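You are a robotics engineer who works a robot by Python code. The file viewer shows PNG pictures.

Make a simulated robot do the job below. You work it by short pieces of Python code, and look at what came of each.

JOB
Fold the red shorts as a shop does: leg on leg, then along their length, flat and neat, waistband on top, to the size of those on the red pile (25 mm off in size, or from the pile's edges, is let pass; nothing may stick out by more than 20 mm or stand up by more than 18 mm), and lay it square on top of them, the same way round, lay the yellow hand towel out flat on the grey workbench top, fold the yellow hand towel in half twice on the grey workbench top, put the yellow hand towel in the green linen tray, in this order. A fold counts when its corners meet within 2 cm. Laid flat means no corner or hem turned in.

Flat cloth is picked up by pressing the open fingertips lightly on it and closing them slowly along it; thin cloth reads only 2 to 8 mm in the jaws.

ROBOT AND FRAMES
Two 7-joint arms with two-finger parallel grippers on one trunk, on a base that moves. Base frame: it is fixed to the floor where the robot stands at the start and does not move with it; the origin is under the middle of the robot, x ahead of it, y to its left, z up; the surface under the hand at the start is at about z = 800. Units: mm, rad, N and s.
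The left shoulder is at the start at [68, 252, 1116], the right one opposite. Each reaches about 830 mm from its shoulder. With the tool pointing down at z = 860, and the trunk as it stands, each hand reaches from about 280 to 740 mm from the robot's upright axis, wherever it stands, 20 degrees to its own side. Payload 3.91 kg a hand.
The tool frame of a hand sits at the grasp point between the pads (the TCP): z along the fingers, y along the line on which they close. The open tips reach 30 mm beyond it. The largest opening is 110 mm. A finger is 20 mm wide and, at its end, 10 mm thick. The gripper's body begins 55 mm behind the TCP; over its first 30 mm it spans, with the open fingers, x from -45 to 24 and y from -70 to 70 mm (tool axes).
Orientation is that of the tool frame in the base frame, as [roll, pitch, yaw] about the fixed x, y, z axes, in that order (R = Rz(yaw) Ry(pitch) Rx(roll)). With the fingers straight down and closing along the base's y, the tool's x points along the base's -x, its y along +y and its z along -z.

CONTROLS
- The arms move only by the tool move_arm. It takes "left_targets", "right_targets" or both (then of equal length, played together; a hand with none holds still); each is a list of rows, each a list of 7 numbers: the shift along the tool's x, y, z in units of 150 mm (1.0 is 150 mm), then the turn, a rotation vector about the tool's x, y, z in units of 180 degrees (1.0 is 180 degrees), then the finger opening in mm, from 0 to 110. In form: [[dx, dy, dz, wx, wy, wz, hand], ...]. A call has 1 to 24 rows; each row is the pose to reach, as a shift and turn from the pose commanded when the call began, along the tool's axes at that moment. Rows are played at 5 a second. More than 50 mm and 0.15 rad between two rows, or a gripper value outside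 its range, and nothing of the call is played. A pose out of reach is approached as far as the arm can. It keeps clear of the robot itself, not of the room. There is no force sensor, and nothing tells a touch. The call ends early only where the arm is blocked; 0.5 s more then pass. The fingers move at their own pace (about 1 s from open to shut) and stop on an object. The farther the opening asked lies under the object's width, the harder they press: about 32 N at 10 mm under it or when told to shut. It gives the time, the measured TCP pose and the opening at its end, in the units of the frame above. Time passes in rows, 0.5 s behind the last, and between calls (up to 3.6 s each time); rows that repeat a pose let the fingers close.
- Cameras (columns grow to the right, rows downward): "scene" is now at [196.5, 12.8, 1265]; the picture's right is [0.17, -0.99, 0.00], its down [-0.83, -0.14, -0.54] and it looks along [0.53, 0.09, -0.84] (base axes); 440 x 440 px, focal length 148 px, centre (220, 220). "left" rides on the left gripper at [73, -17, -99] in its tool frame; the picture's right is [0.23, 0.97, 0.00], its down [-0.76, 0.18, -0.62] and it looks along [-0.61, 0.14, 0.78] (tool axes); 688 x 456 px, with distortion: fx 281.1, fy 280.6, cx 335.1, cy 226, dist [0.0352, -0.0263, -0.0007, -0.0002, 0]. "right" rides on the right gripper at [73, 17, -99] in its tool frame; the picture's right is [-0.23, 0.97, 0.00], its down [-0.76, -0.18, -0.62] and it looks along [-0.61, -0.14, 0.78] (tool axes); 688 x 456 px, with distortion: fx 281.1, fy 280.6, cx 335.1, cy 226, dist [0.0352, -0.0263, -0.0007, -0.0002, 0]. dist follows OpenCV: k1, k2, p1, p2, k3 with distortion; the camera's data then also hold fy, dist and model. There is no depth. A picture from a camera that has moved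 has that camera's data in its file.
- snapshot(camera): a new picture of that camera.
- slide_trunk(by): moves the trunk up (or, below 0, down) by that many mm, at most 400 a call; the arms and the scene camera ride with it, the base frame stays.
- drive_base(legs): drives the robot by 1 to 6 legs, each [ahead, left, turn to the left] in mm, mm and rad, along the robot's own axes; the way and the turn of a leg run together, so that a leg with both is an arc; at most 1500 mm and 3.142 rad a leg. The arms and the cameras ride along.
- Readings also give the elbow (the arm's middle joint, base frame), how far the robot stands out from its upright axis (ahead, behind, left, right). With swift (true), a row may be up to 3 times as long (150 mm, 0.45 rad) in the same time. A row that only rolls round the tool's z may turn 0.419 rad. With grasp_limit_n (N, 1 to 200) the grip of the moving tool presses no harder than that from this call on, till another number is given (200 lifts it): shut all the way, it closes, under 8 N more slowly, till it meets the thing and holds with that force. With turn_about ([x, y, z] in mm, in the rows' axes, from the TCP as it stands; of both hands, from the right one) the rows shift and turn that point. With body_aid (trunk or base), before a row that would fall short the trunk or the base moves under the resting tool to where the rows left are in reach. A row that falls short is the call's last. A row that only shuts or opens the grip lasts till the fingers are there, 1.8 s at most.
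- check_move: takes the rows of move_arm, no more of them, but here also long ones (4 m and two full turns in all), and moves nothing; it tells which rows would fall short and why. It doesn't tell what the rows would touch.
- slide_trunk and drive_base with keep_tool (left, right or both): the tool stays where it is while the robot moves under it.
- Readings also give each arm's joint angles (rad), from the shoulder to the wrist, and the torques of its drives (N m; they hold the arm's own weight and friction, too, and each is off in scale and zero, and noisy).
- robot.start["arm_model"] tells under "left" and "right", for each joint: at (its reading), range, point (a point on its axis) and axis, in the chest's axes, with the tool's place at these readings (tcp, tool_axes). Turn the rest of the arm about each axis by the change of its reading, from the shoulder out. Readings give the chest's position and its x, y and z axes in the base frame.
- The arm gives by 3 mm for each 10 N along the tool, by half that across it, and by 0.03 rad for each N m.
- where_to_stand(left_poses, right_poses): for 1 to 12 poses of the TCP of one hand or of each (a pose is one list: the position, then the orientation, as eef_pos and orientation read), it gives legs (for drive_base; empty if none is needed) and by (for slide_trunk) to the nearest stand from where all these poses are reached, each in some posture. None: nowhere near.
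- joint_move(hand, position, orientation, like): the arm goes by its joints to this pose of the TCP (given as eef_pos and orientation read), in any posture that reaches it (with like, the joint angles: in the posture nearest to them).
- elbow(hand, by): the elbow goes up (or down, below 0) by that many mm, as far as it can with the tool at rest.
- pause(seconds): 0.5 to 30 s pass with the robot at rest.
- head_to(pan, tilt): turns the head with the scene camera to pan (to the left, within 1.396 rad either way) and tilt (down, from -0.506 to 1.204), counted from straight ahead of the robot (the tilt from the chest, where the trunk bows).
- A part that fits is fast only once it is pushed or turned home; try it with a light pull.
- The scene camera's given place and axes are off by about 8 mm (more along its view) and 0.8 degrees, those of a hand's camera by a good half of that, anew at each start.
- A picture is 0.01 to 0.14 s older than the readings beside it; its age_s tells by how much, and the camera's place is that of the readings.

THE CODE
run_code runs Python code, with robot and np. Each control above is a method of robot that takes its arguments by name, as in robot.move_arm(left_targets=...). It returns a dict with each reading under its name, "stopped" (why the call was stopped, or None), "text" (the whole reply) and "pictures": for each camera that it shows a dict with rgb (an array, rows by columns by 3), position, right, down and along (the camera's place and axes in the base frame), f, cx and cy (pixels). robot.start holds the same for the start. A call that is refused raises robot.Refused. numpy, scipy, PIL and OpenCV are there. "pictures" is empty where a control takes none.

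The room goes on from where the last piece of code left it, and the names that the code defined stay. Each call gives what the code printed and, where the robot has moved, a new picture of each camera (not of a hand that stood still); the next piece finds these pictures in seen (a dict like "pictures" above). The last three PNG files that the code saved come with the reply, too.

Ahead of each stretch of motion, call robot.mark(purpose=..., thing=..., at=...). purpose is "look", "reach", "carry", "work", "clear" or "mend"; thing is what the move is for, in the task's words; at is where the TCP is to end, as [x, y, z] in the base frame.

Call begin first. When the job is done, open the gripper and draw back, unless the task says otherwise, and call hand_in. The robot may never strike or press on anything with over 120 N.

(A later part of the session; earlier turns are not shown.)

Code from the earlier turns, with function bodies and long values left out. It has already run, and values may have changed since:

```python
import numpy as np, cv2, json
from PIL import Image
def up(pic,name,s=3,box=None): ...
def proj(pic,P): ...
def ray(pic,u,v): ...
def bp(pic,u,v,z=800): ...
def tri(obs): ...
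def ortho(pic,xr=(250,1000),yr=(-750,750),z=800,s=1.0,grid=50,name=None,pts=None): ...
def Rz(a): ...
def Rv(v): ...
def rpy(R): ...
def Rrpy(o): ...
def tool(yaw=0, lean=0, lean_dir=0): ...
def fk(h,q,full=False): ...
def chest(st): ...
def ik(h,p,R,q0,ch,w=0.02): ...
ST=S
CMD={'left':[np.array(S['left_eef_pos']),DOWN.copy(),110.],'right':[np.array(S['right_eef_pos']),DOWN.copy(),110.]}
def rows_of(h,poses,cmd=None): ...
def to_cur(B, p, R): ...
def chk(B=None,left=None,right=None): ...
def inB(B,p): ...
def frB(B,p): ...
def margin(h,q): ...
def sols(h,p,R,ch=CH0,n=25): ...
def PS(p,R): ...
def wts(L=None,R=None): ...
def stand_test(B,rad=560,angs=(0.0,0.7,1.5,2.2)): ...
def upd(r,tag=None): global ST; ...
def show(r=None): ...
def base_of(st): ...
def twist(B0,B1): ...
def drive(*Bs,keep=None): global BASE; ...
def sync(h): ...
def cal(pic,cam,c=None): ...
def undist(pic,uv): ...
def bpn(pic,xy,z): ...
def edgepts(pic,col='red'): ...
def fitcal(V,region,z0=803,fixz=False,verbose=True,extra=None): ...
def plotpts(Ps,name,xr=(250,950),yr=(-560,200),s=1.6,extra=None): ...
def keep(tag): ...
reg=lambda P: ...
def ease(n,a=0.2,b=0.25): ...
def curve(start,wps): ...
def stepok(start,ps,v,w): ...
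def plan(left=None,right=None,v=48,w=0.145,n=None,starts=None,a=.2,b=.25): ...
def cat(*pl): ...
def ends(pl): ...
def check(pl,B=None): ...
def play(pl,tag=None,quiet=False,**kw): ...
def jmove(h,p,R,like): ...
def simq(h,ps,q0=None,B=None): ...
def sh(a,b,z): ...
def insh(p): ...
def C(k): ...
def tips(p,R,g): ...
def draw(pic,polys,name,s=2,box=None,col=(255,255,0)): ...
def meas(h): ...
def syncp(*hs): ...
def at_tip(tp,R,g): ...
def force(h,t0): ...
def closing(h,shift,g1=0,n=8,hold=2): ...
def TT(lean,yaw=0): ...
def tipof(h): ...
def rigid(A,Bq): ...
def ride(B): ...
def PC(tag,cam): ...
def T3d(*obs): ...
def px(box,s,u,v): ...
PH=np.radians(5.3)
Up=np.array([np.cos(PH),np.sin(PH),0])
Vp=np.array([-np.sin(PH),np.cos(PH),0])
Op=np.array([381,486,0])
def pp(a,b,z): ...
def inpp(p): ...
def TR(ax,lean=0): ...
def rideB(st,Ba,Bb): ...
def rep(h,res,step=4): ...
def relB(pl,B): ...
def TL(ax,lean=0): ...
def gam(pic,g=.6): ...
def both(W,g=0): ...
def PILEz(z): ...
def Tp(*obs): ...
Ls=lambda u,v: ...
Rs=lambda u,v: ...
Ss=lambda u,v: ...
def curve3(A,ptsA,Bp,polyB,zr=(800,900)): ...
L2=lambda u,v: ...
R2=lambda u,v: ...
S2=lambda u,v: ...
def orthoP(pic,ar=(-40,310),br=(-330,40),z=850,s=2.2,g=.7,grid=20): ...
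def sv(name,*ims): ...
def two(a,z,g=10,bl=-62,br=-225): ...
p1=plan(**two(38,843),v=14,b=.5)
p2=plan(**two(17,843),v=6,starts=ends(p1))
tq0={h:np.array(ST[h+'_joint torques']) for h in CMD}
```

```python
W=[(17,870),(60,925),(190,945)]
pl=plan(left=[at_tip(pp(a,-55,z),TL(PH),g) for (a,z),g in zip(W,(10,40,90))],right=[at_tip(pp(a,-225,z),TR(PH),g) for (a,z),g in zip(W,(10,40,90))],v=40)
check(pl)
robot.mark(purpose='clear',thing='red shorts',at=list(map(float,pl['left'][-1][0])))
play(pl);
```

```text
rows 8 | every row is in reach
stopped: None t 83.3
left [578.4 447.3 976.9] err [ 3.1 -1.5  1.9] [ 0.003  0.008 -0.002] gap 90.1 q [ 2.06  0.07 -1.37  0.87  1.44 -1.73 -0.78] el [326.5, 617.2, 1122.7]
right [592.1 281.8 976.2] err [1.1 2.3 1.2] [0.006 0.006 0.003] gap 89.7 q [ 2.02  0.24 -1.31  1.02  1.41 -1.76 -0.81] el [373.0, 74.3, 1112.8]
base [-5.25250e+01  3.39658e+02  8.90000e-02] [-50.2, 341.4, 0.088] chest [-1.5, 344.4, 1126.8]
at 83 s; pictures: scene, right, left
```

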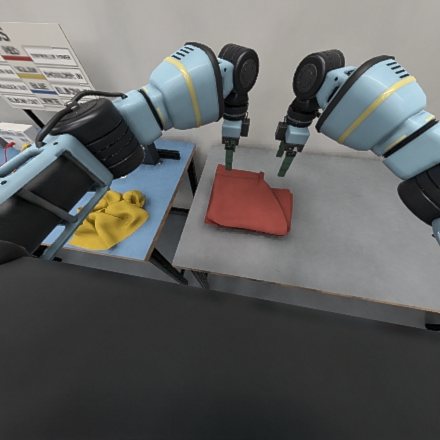

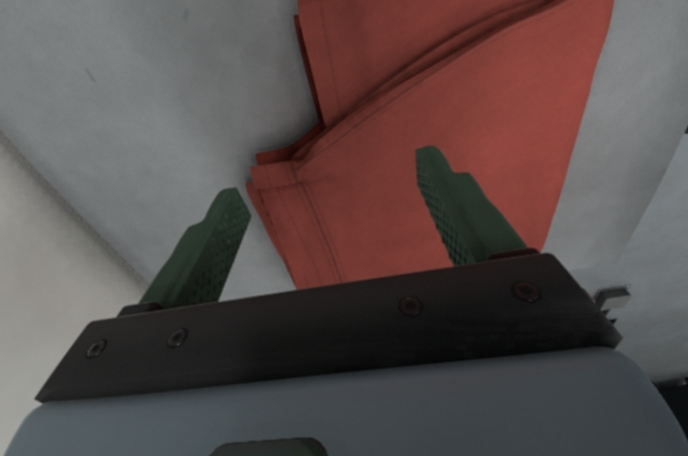

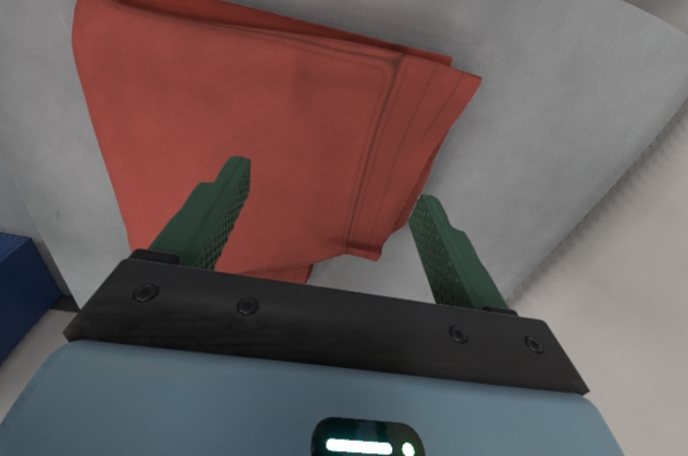

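```python
keep('afterroll')
sv('a.png',orthoP(C('left'),z=843,s=2.3),orthoP(C('right'),z=843,s=2.3))
sv('b.png',orthoP(PC('overwaist','scene'),z=845),orthoP(C('scene'),z=845))
up(gam(C('left'),.7),'c.png',5,(300,30,500,290))
```

```text
at 83 s; pictures: a.png, b.png, c.png
```

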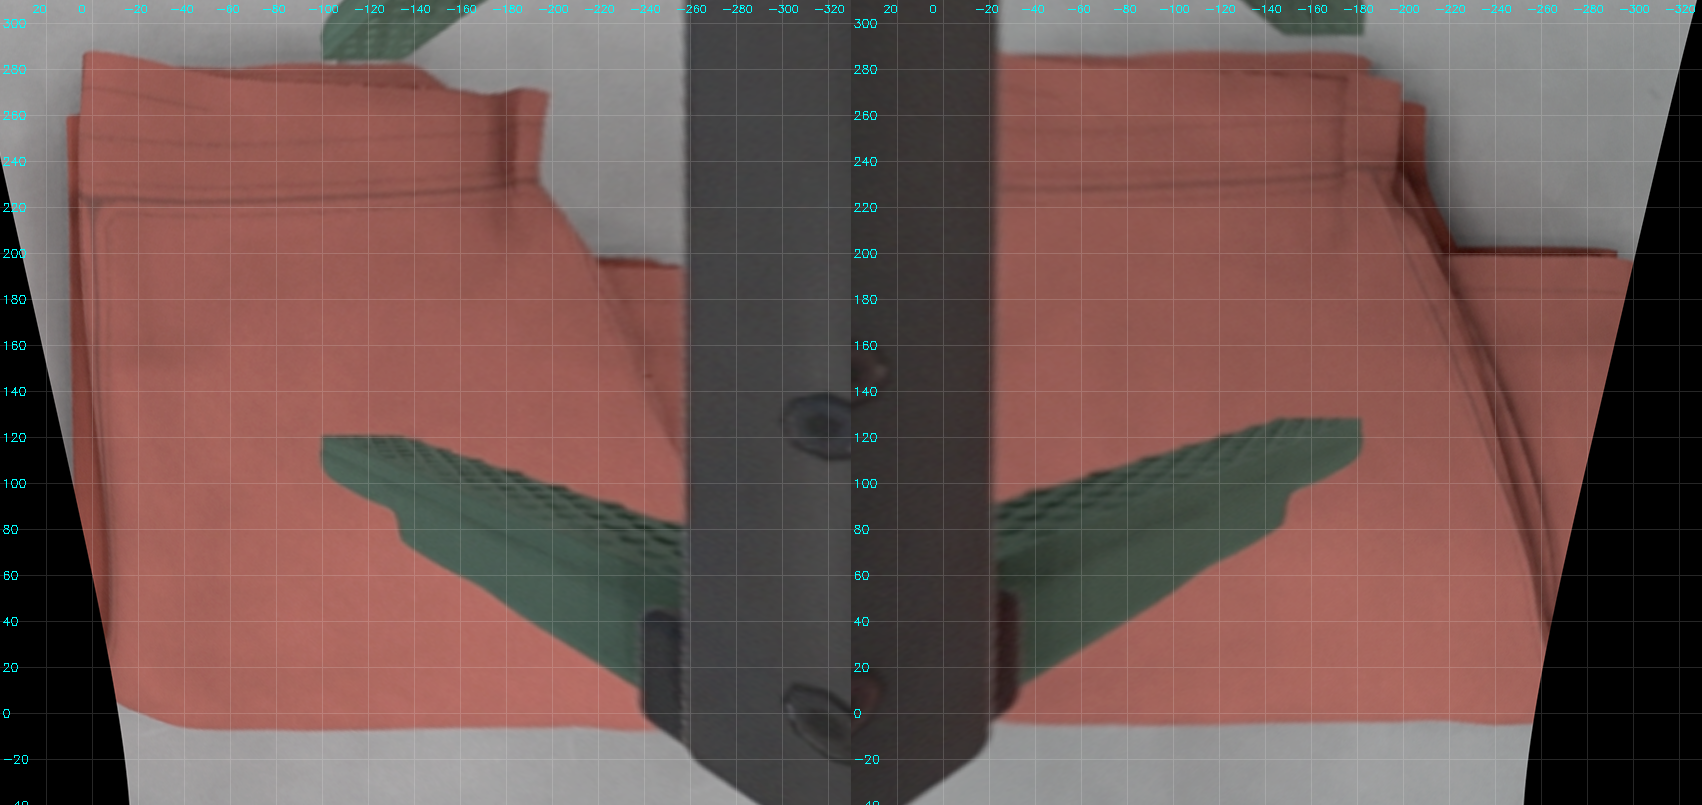

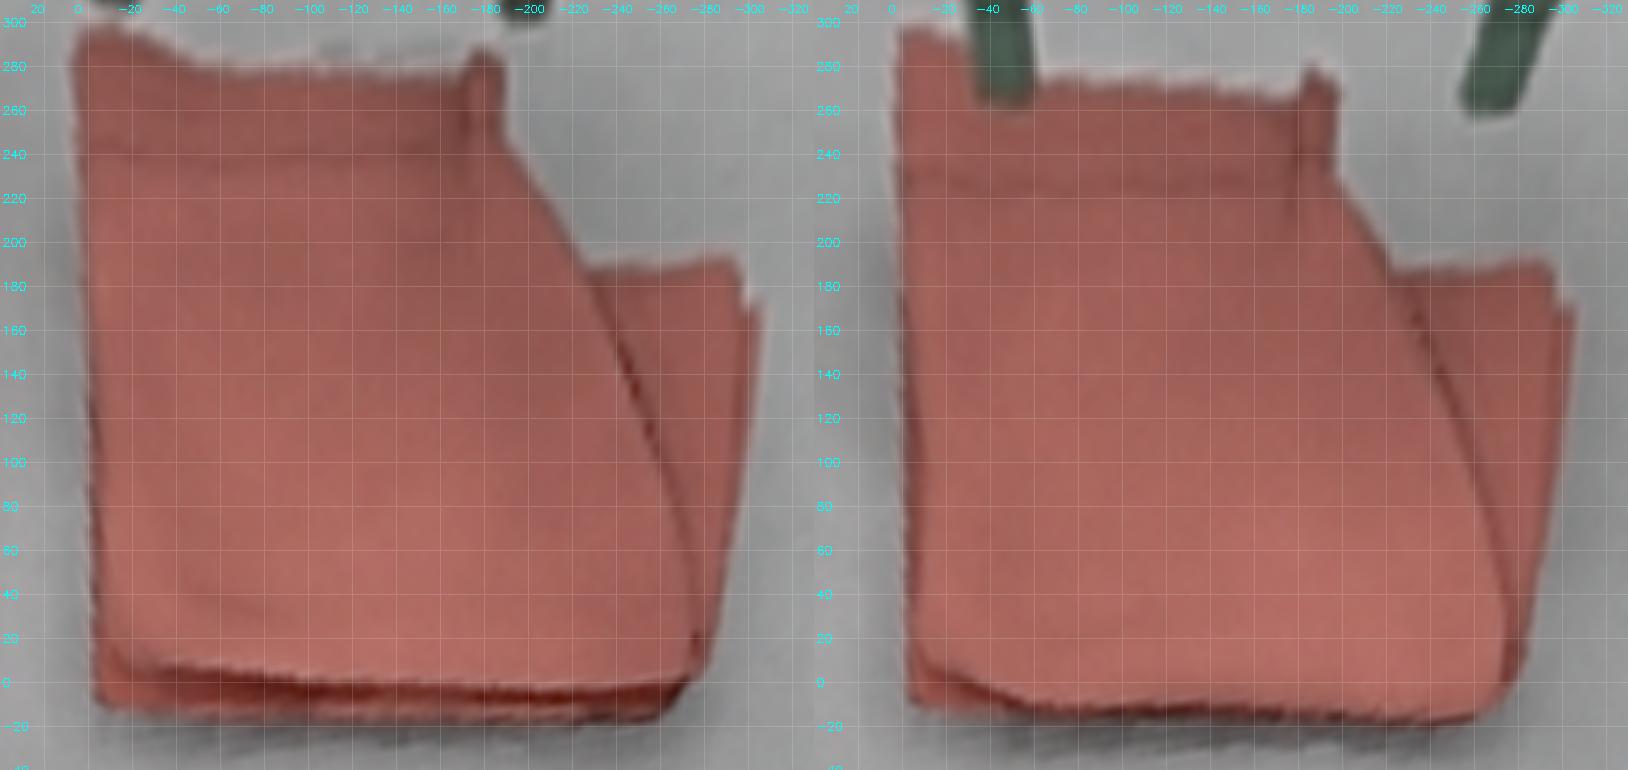

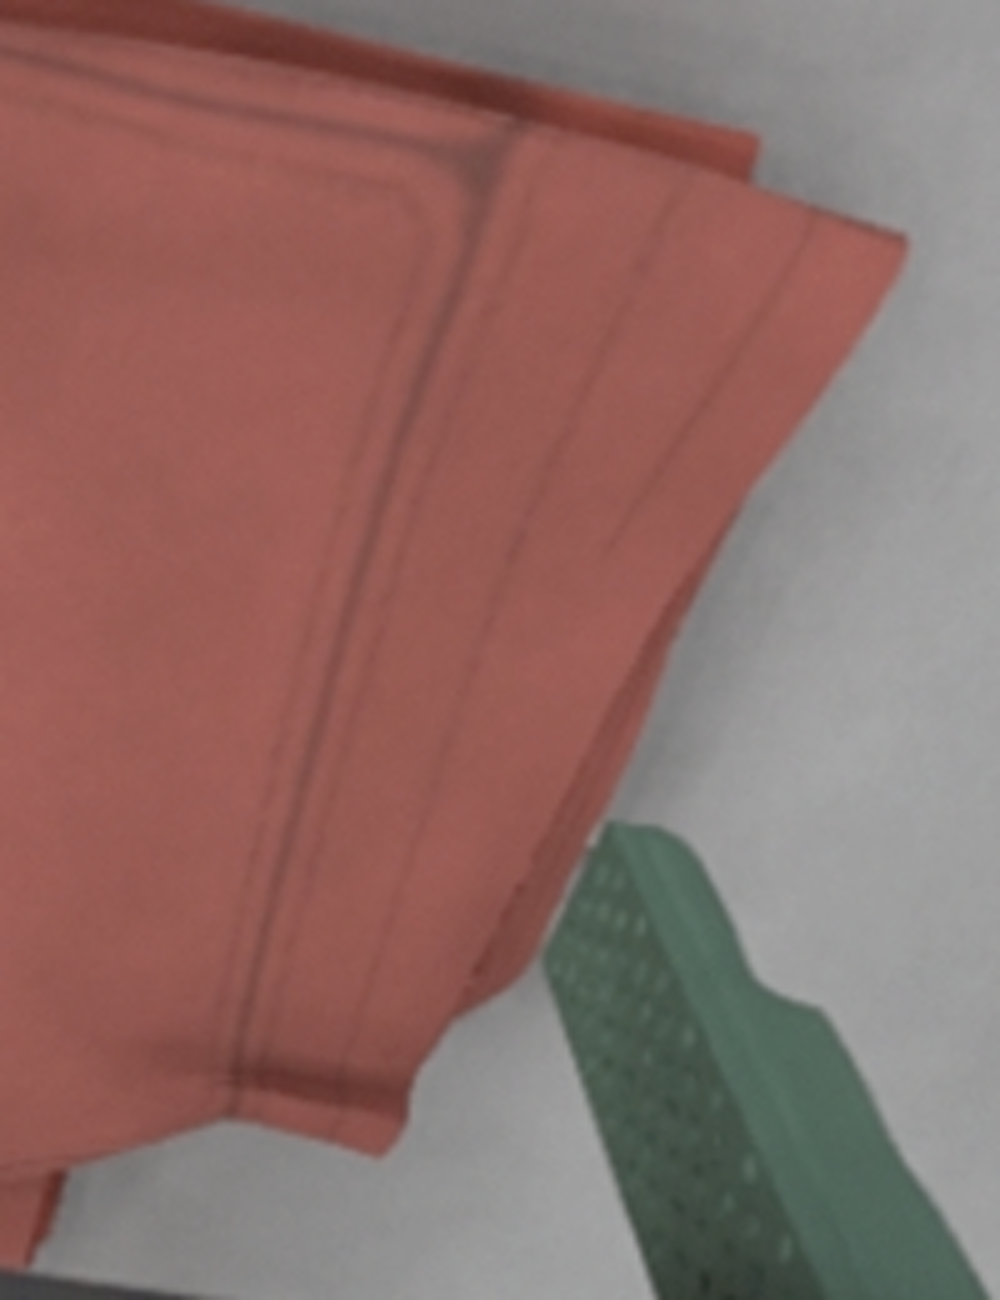

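```python
s_=PC('drape2','scene');s0=PC('start','scene');s3=PC('hang2','scene');s4=PC('pinch2','scene')
up(gam(s_,.8),'a.png',6,(0,100,230,300))
up(gam(s0,.8),'b.png',8,(0,130,140,270))
up(gam(s4,.8),'c.png',10,(0,110,120,220))
print('leg foot',bp(s_,206,289,0).round())
```

```text
leg foot [265. 510.   0.]
at 83 s; pictures: a.png, b.png, c.png
```

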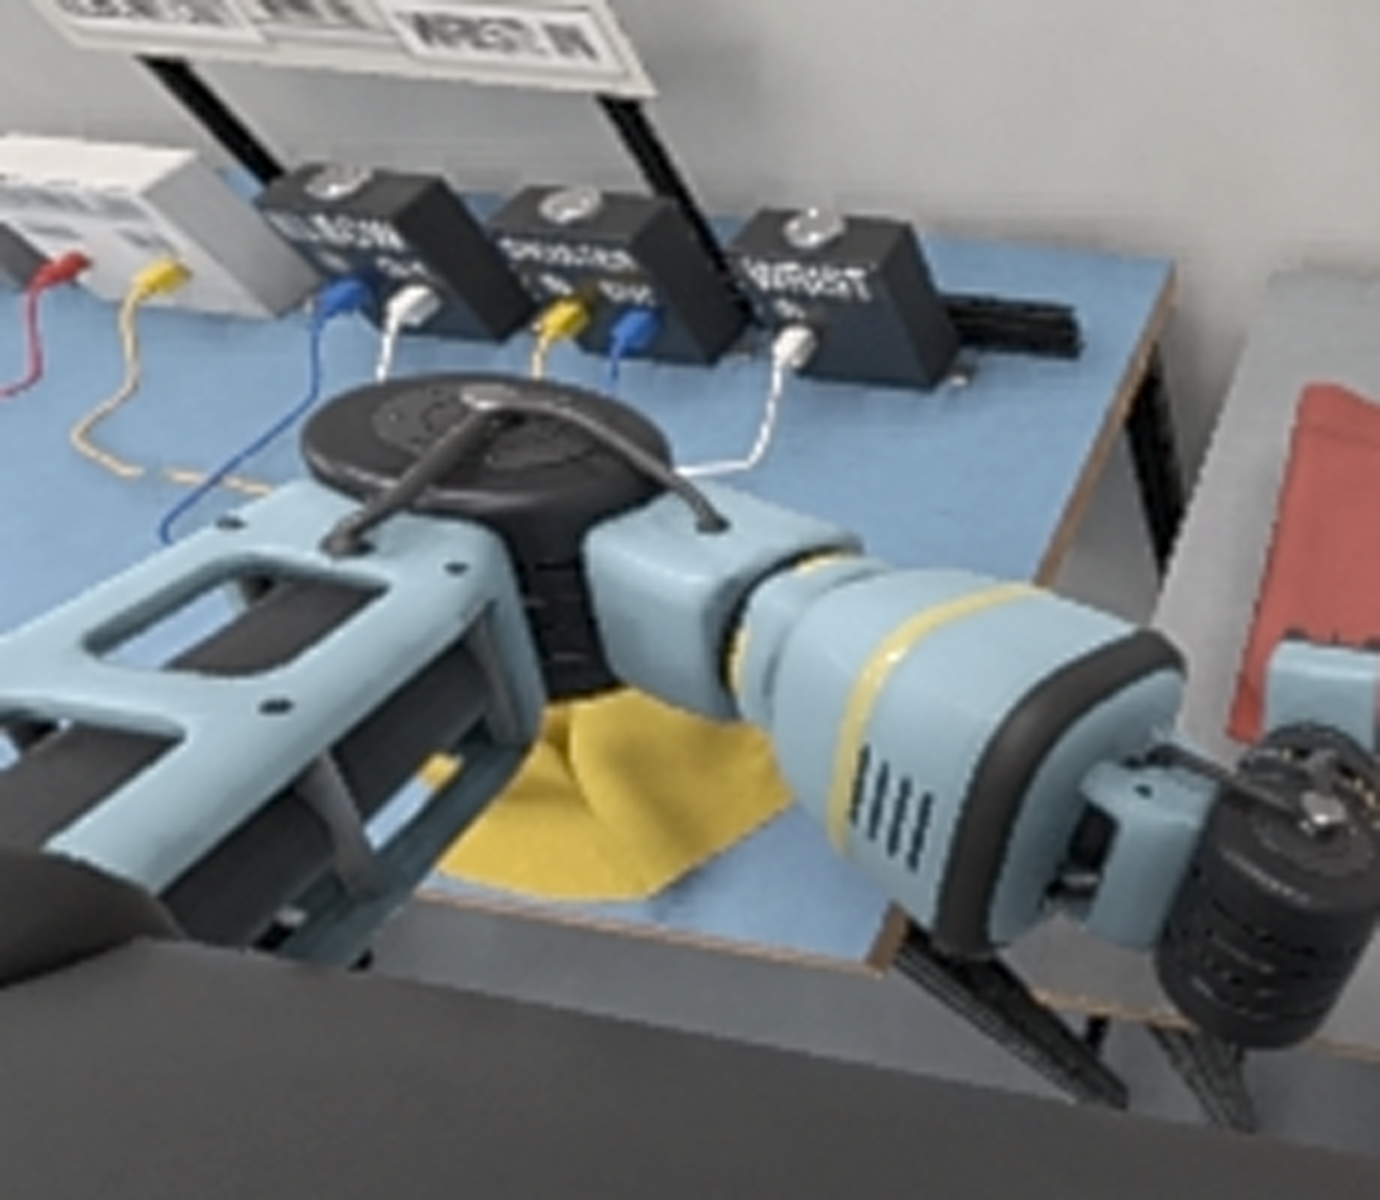

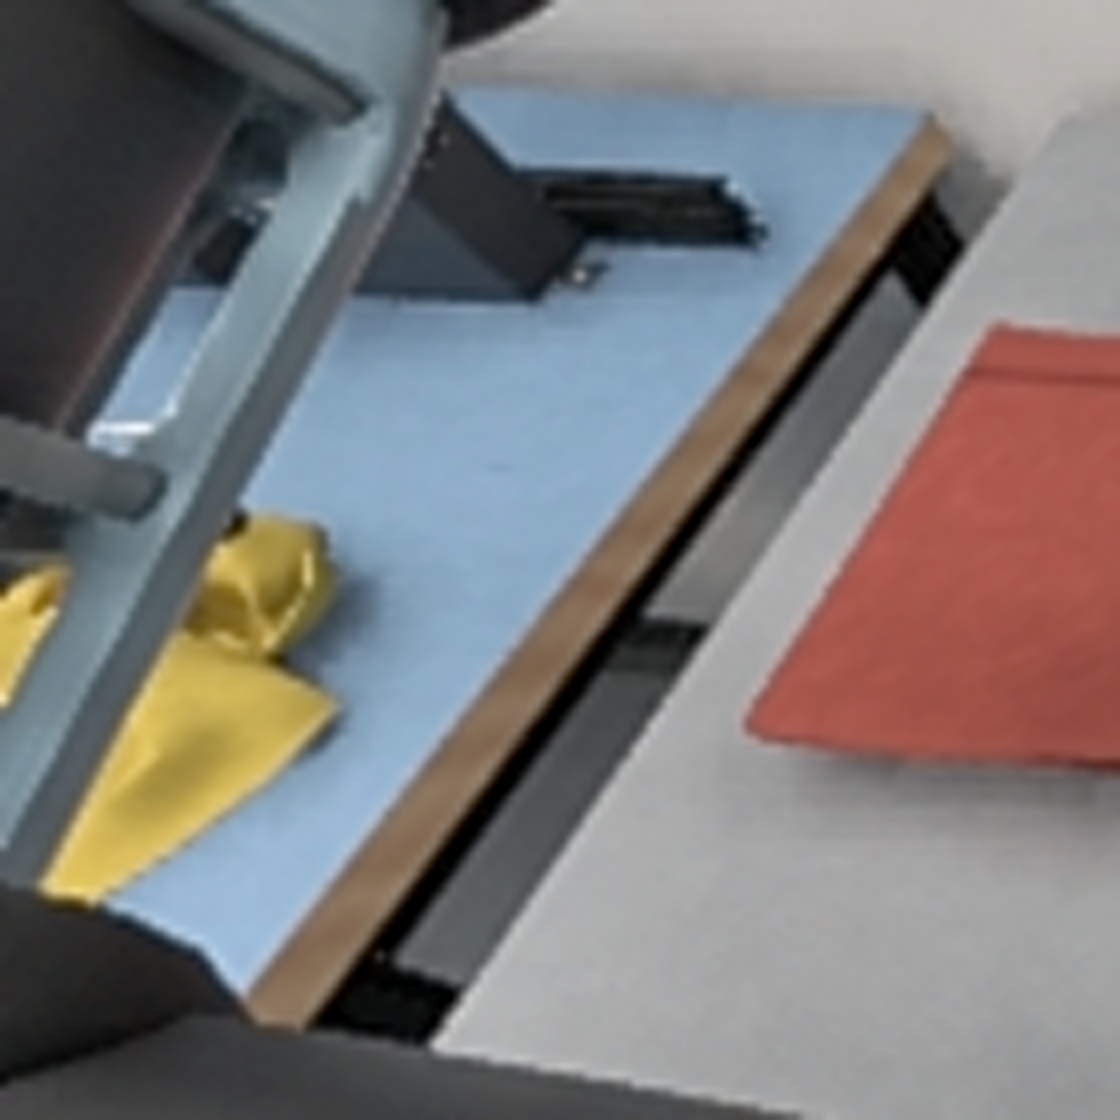

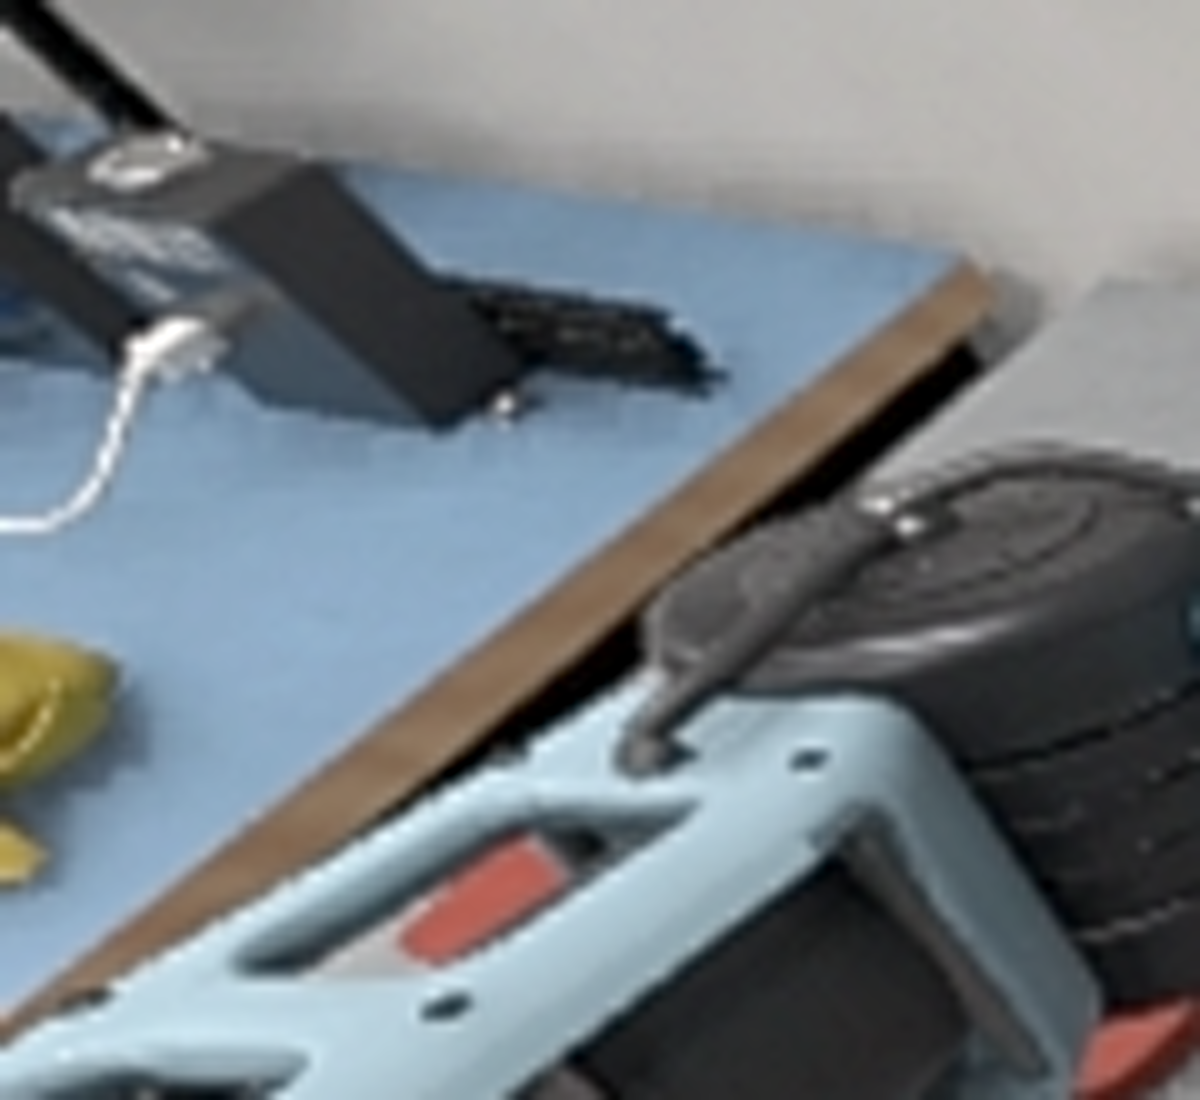

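```python
a_=lambda u,v:px((0,100),6,u,v);b_=lambda u,v:px((0,130),8,u,v);c_=lambda u,v:px((0,110),10,u,v)
def T3(*obs):
    P,e=tri(list(obs));print(P.round(1),[x.tolist() for x in e]);return P
T3((s_,*a_(1172,262)),(s0,*b_(930,112)),(s4,*c_(963,255)))
T3((s_,*a_(928,392)),(s0,*b_(535,302)),(s4,*c_(435,432)))
T3((s_,*a_(905,215)),(s4,*c_(315,162)))
T3((s_,*a_(795,795)),(s0,*b_(338,708)))
def SG(h,lean=.96,pitch=0):
    # side grip at the waistband's end; pitch turns it about the cross axis as the sheet is raised
    R=tool(PH,lean,PH+(np.pi/2 if h=='left' else -np.pi/2))
    return Rv(-Vp*pitch)@R
print(SG('right',.96,1.0).round(2))
B5=np.array([20,275,0.09])
GB={'left':-20,'right':-163}
def wb(W,g=0,lean=.96): return {h:[at_tip(pp(a,GB[h],z),SG(h,lean,p),g) for a,z,p in W] for h in GB}
st=ride(B5)
pa=plan(left=[at_tip(pp(280,30,880),SG('left'),40),at_tip(pp(279,-20,843),SG('left'),40)],right=[at_tip(pp(280,-230,880),SG('right'),40),at_tip(pp(279,-163,843),SG('right'),40)],starts=st)
pb=plan(**wb([(255,880,.3),(140,990,.8),(0,1085,1.1),(-25,1085,1.1)]),starts=ends(pa))
pc=plan(**wb([(120,960,.8),(225,865,.3),(255,842,0)]),starts=ends(pb))
for h in CMD:
    q=rep(h,simq(h,pa[h],B=B5));q=rep(h,simq(h,pb[h],q,B=B5));q=rep(h,simq(h,pc[h],q,B=B5))
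check(relB(pa,B5));check(relB(cat(pa,pb,pc),B5))
```

```text
[870.2 697.8 802.1] [[0.0, -0.1], [-0.1, -0.1], [0.1, 0.2]]
[646.8 824.5 802.5] [[0.3, -0.2], [-1.0, 0.1], [0.7, 0.2]]
[701.1 828.2 910.6] [[0.1, 0.6], [-0.3, -0.5]]
[353.3 767.  755. ] [[4.9, -9.5], [-6.1, 9.7]]
[[-0.54 -0.74  0.4 ]
 [-0.05  0.51  0.86]
 [-0.84  0.44 -0.31]]
left maxerr 0.0 minmargin [0.91 0.51 1.21 0.62 0.87 0.23 2.25] maxstep 0.09 end [ 1.6   0.47 -0.96  0.8   1.97 -1.37  0.1 ]
left maxerr 49.3 minmargin [1.25 0.9  1.61 0.02 0.62 0.67 2.59] maxstep 0.66 end [ 0.1   1.5   0.57  2.49  2.24 -0.53 -0.15]
left maxerr 41.3 minmargin [0.02 0.03 1.41 0.02 0.02 0.98 2.23] maxstep 0.63 end [-1.13  2.54  1.15  1.03  2.84 -1.02 -0.14]
right maxerr 0.0 minmargin [0.95 0.57 1.26 0.62 1.04 0.23 2.21] maxstep 0.11 end [ 1.6   0.17 -0.95  0.79  1.78 -1.2   0.29]
right maxerr 55.1 minmargin [1.38 0.03 1.6  0.02 1.1  0.02 2.01] maxstep 0.69 end [ 1.03 -0.33 -0.27  2.49  0.71 -1.99  0.3 ]
right maxerr 46.1 minmargin [1.63 0.02 2.33 0.02 2.18 0.03 2.8 ] maxstep 0.21 end [ 1.33 -0.25  0.15  0.99  0.69 -1.7   0.2 ]
rows 18 | every row is in reach
rows 43 | left hand would fall short: row 17, 18, 19 (row 17: joint 4 at its end (1 is at the shoulder); short by 52.0 mm and 0.087 rad; another posture of the arm reaches the last pose; with body_aid the robot looks for a place from which the rows are in reach)
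right hand would fall short: row 17, 18, 19 (row 17: joint 4 at its end (1 is at the shoulder); short by 51.0 mm and 0.087 rad; another posture of the arm reaches the last pose; with body_aid the robot looks for a place from which the rows are in reach)
at 83 s; pictures: scene
```

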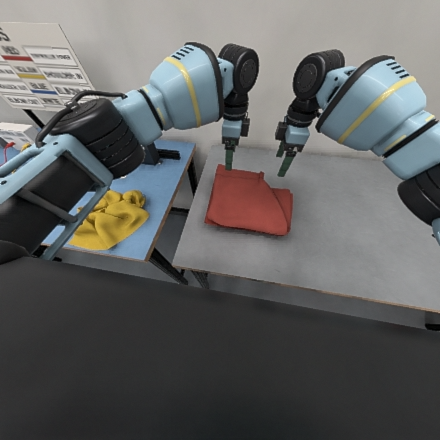

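```python
robot.mark(purpose='mend',thing='red shorts',at=list(map(float,pp(168,-160,872))))
drive(B5);syncp()
T_=TR(PH)
p1=plan(right=[at_tip(pp(160,-185,890),T_,20),at_tip(pp(150,-168,842),T_,10)],v=30,b=.5)
p2=plan(right=[at_tip(pp(167,-160,842),T_,10)],v=6,starts=ends(p1))
p3=plan(right=[at_tip(pp(168,-162,875),T_,10),at_tip(pp(215,-205,900),tool(PH+1.0,.3,PH-np.pi/2),25),at_tip(pp(281,-232,868),SG('right',1.05),32)],starts=ends(p2),v=40)
pl=cat(p1,p2,p3);check(pl);rep('right',simq('right',pl['right']))
```

```text
stopped: None t 84.9
left [650.3 382.9 977.9] err [ 1.  -0.5  2.9] [ 0.002  0.004 -0.004] gap 90.1 q [ 2.06  0.07 -1.37  0.88  1.44 -1.73 -0.78] el [397.6, 557.7, 1121.6]
right [665.9 218.4 973.9] err [ 0.6  4.2 -1.1] [ 0.002  0.005 -0.001] gap 89.7 q [ 2.02  0.24 -1.31  1.02  1.41 -1.76 -0.81] el [445.6, 8.2, 1112.5]
base [2.16830e+01 2.73665e+02 9.10000e-02] [21.1, 275.0, 0.089] chest [72.7, 278.0, 1128.4]
rows 33 | right hand would fall short: row 12, 13, 14, 15, 16, 17, 18, 19, 20, 21, 22, 23, 24 (row 12: the arm would meet the other arm; short by 5.0 mm and 0.0 rad; another posture of the arm reaches the last pose; with body_aid the robot looks for a place from which the rows are in reach)
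right maxerr 0.0 minmargin [0.95 0.49 1.16 0.83 1.03 0.24 2.24] maxstep 0.09 end [ 1.56  0.3  -0.82  0.86  1.84 -1.3   0.24]
at 85 s; pictures: scene, right, left
```

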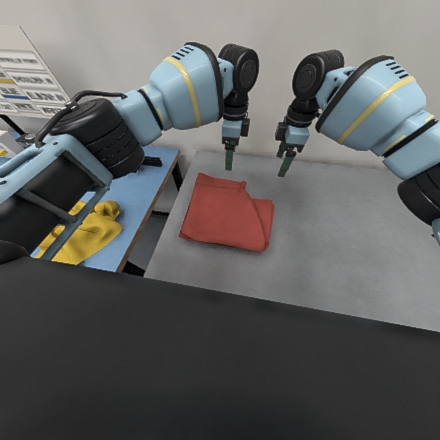

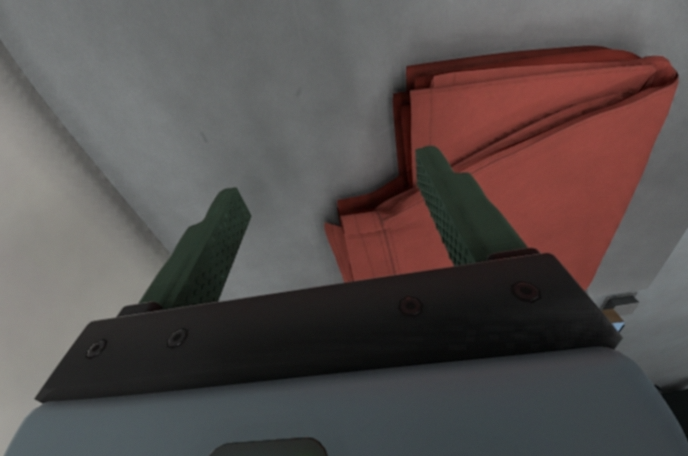

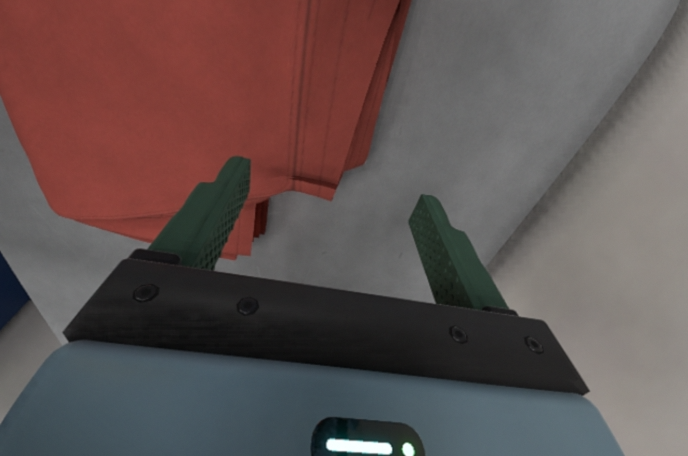

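```python
keep('B5')
up(gam(C('left'),.7),'a.png',6,(220,0,430,270))
up(gam(C('right'),.7),'b.png',6,(310,40,520,290))
sv('c.png',orthoP(C('left'),z=838,s=2.3),orthoP(C('right'),z=838,s=2.3))
```

```text
at 85 s; pictures: a.png, b.png, c.png
```

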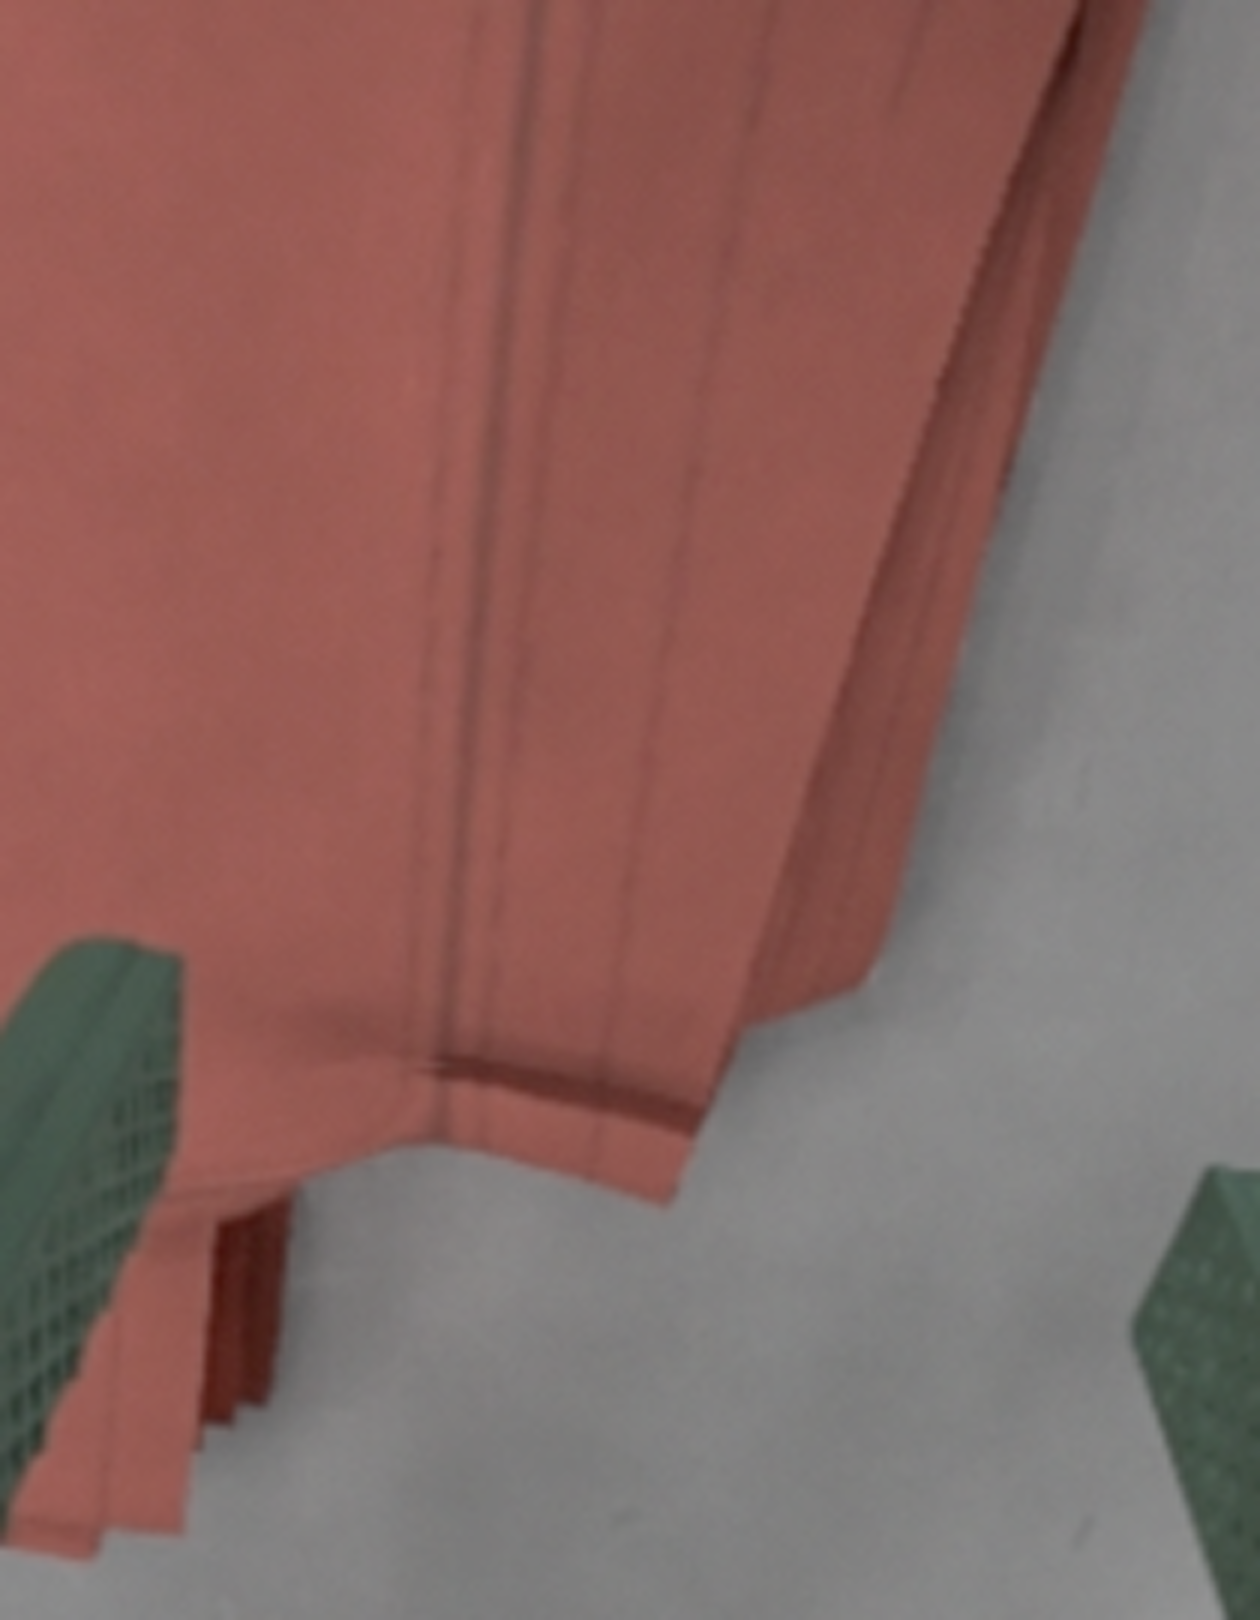

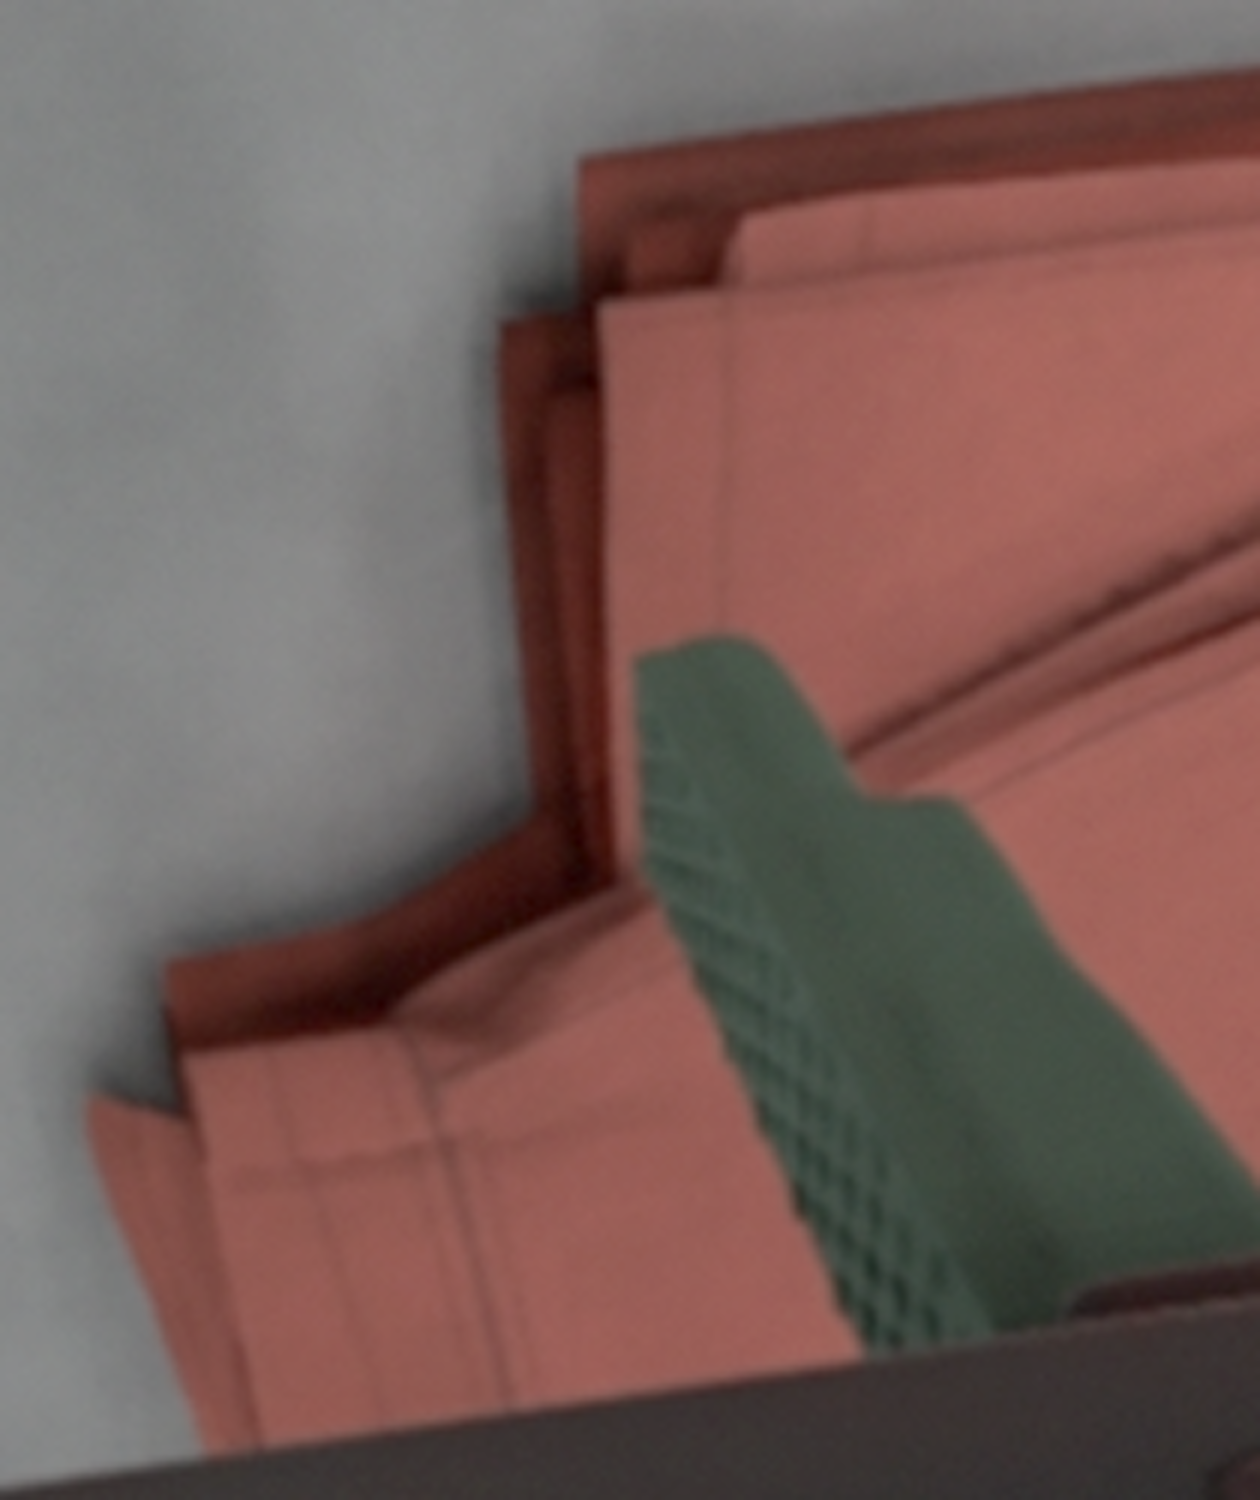

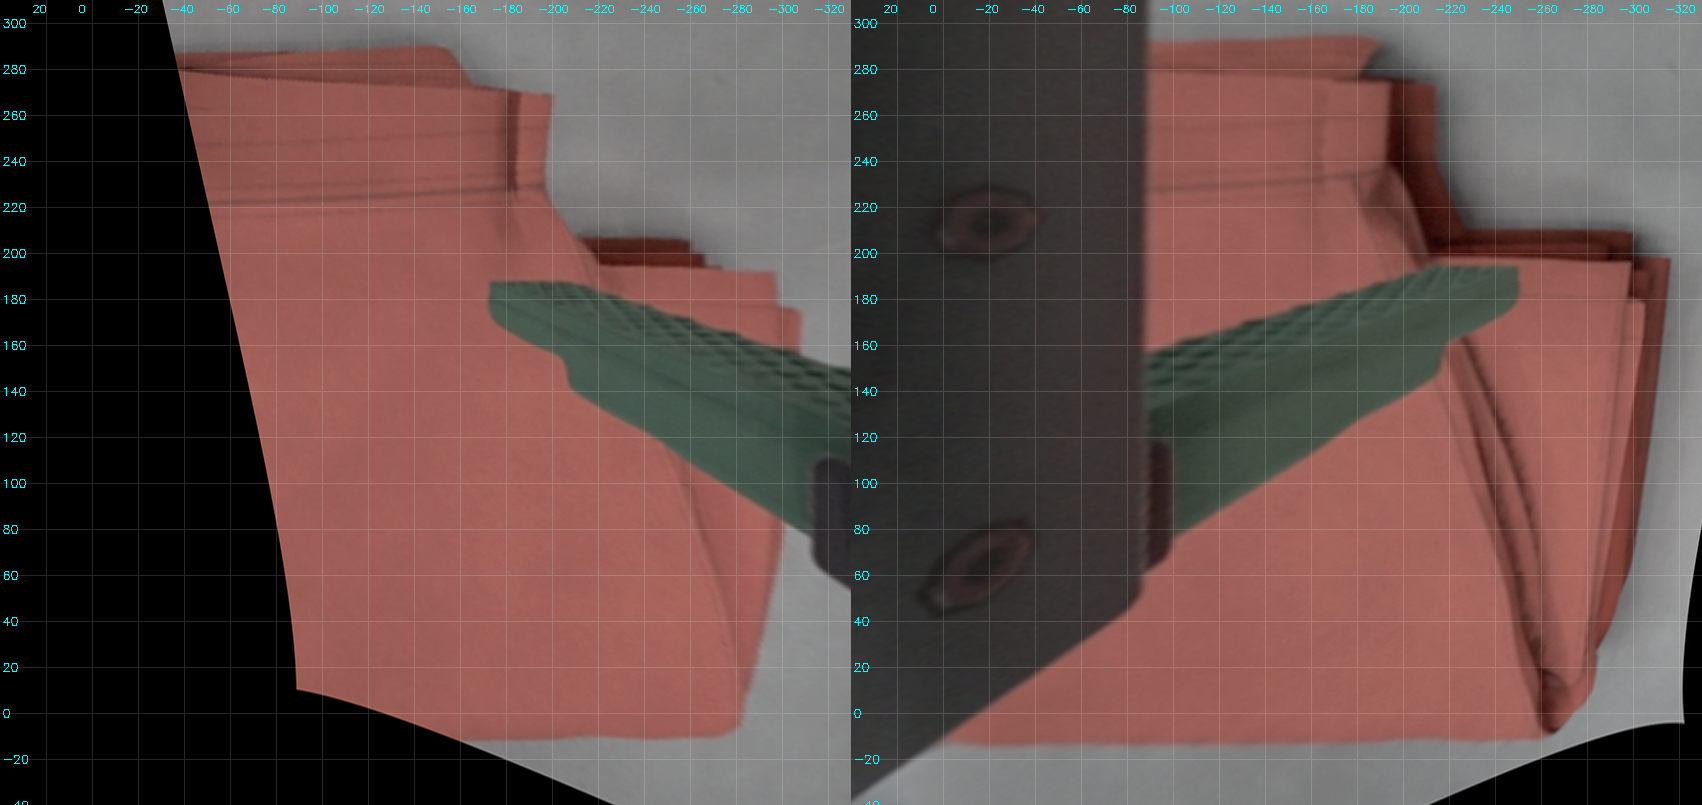

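```python
l5,r5=C('left'),C('right');la,ra=PC('afterroll','left'),PC('afterroll','right')
L5=lambda u,v:px((220,0),6,u,v);R5=lambda u,v:px((310,40),6,u,v);LA=lambda u,v:px((300,30),5,u,v)
print('lower corner');Tp((l5,*L5(868,985)),(r5,*R5(90,1098)));Tp((l5,*L5(868,985)),(la,*LA(520,985)))
print('top corner');Tp((l5,*L5(668,1208)),(r5,*R5(185,1055)));Tp((l5,*L5(668,1208)),(la,*LA(383,1158)))
print('top seam end');Tp((l5,*L5(443,1140)),(r5,*R5(435,1085)))
print('hem inner leg');Tp((l5,*L5(183,1533)),(r5,*R5(600,302)))
print('hem outer leg');Tp((l5,*L5(95,1560)),(r5,*R5(742,214)))
print('pile hem');Tp((l5,*L5(268,1406)),(r5,*R5(502,322)))
up(gam(ra,.7),'a.png',8,(230,130,340,290))
up(gam(PC('overwaist','right'),.7),'b.png',8,(280,90,400,260))
print(inpp(l5['position']),inpp(r5['position']),inpp(la['position']))
```

```text
lower corner
pile coords [ 297.3 -167.3] z 808.9 [[1.0, 0.3], [0.9, -0.3]]
pile coords [ 296.3 -165.1] z 811.6 [[0.9, -0.6], [-0.8, 0.5]]
top corner
pile coords [ 270.6 -197.9] z 842.7 [[2.4, 0.7], [2.4, -0.6]]
pile coords [ 267.7 -194. ] z 847.9 [[0.3, -0.2], [-0.3, 0.2]]
top seam end
pile coords [ 231.7 -187.9] z 850.9 [[1.2, 0.2], [1.1, -0.2]]
hem inner leg
pile coords [ 193.5 -298.3] z 835.3 [[1.8, 0.0], [2.8, -0.5]]
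hem outer leg
pile coords [ 177.2 -305.5] z 839.3 [[1.3, -0.0], [2.1, -0.4]]
pile hem
pile coords [ 202.4 -290. ] z 803.4 [[1.1, 0.1], [1.6, -0.3]]
[239.86282059 -47.74306402] [ 241.68974942 -365.34682507] [173.16634091  23.33058195]
at 85 s; pictures: a.png, b.png
```

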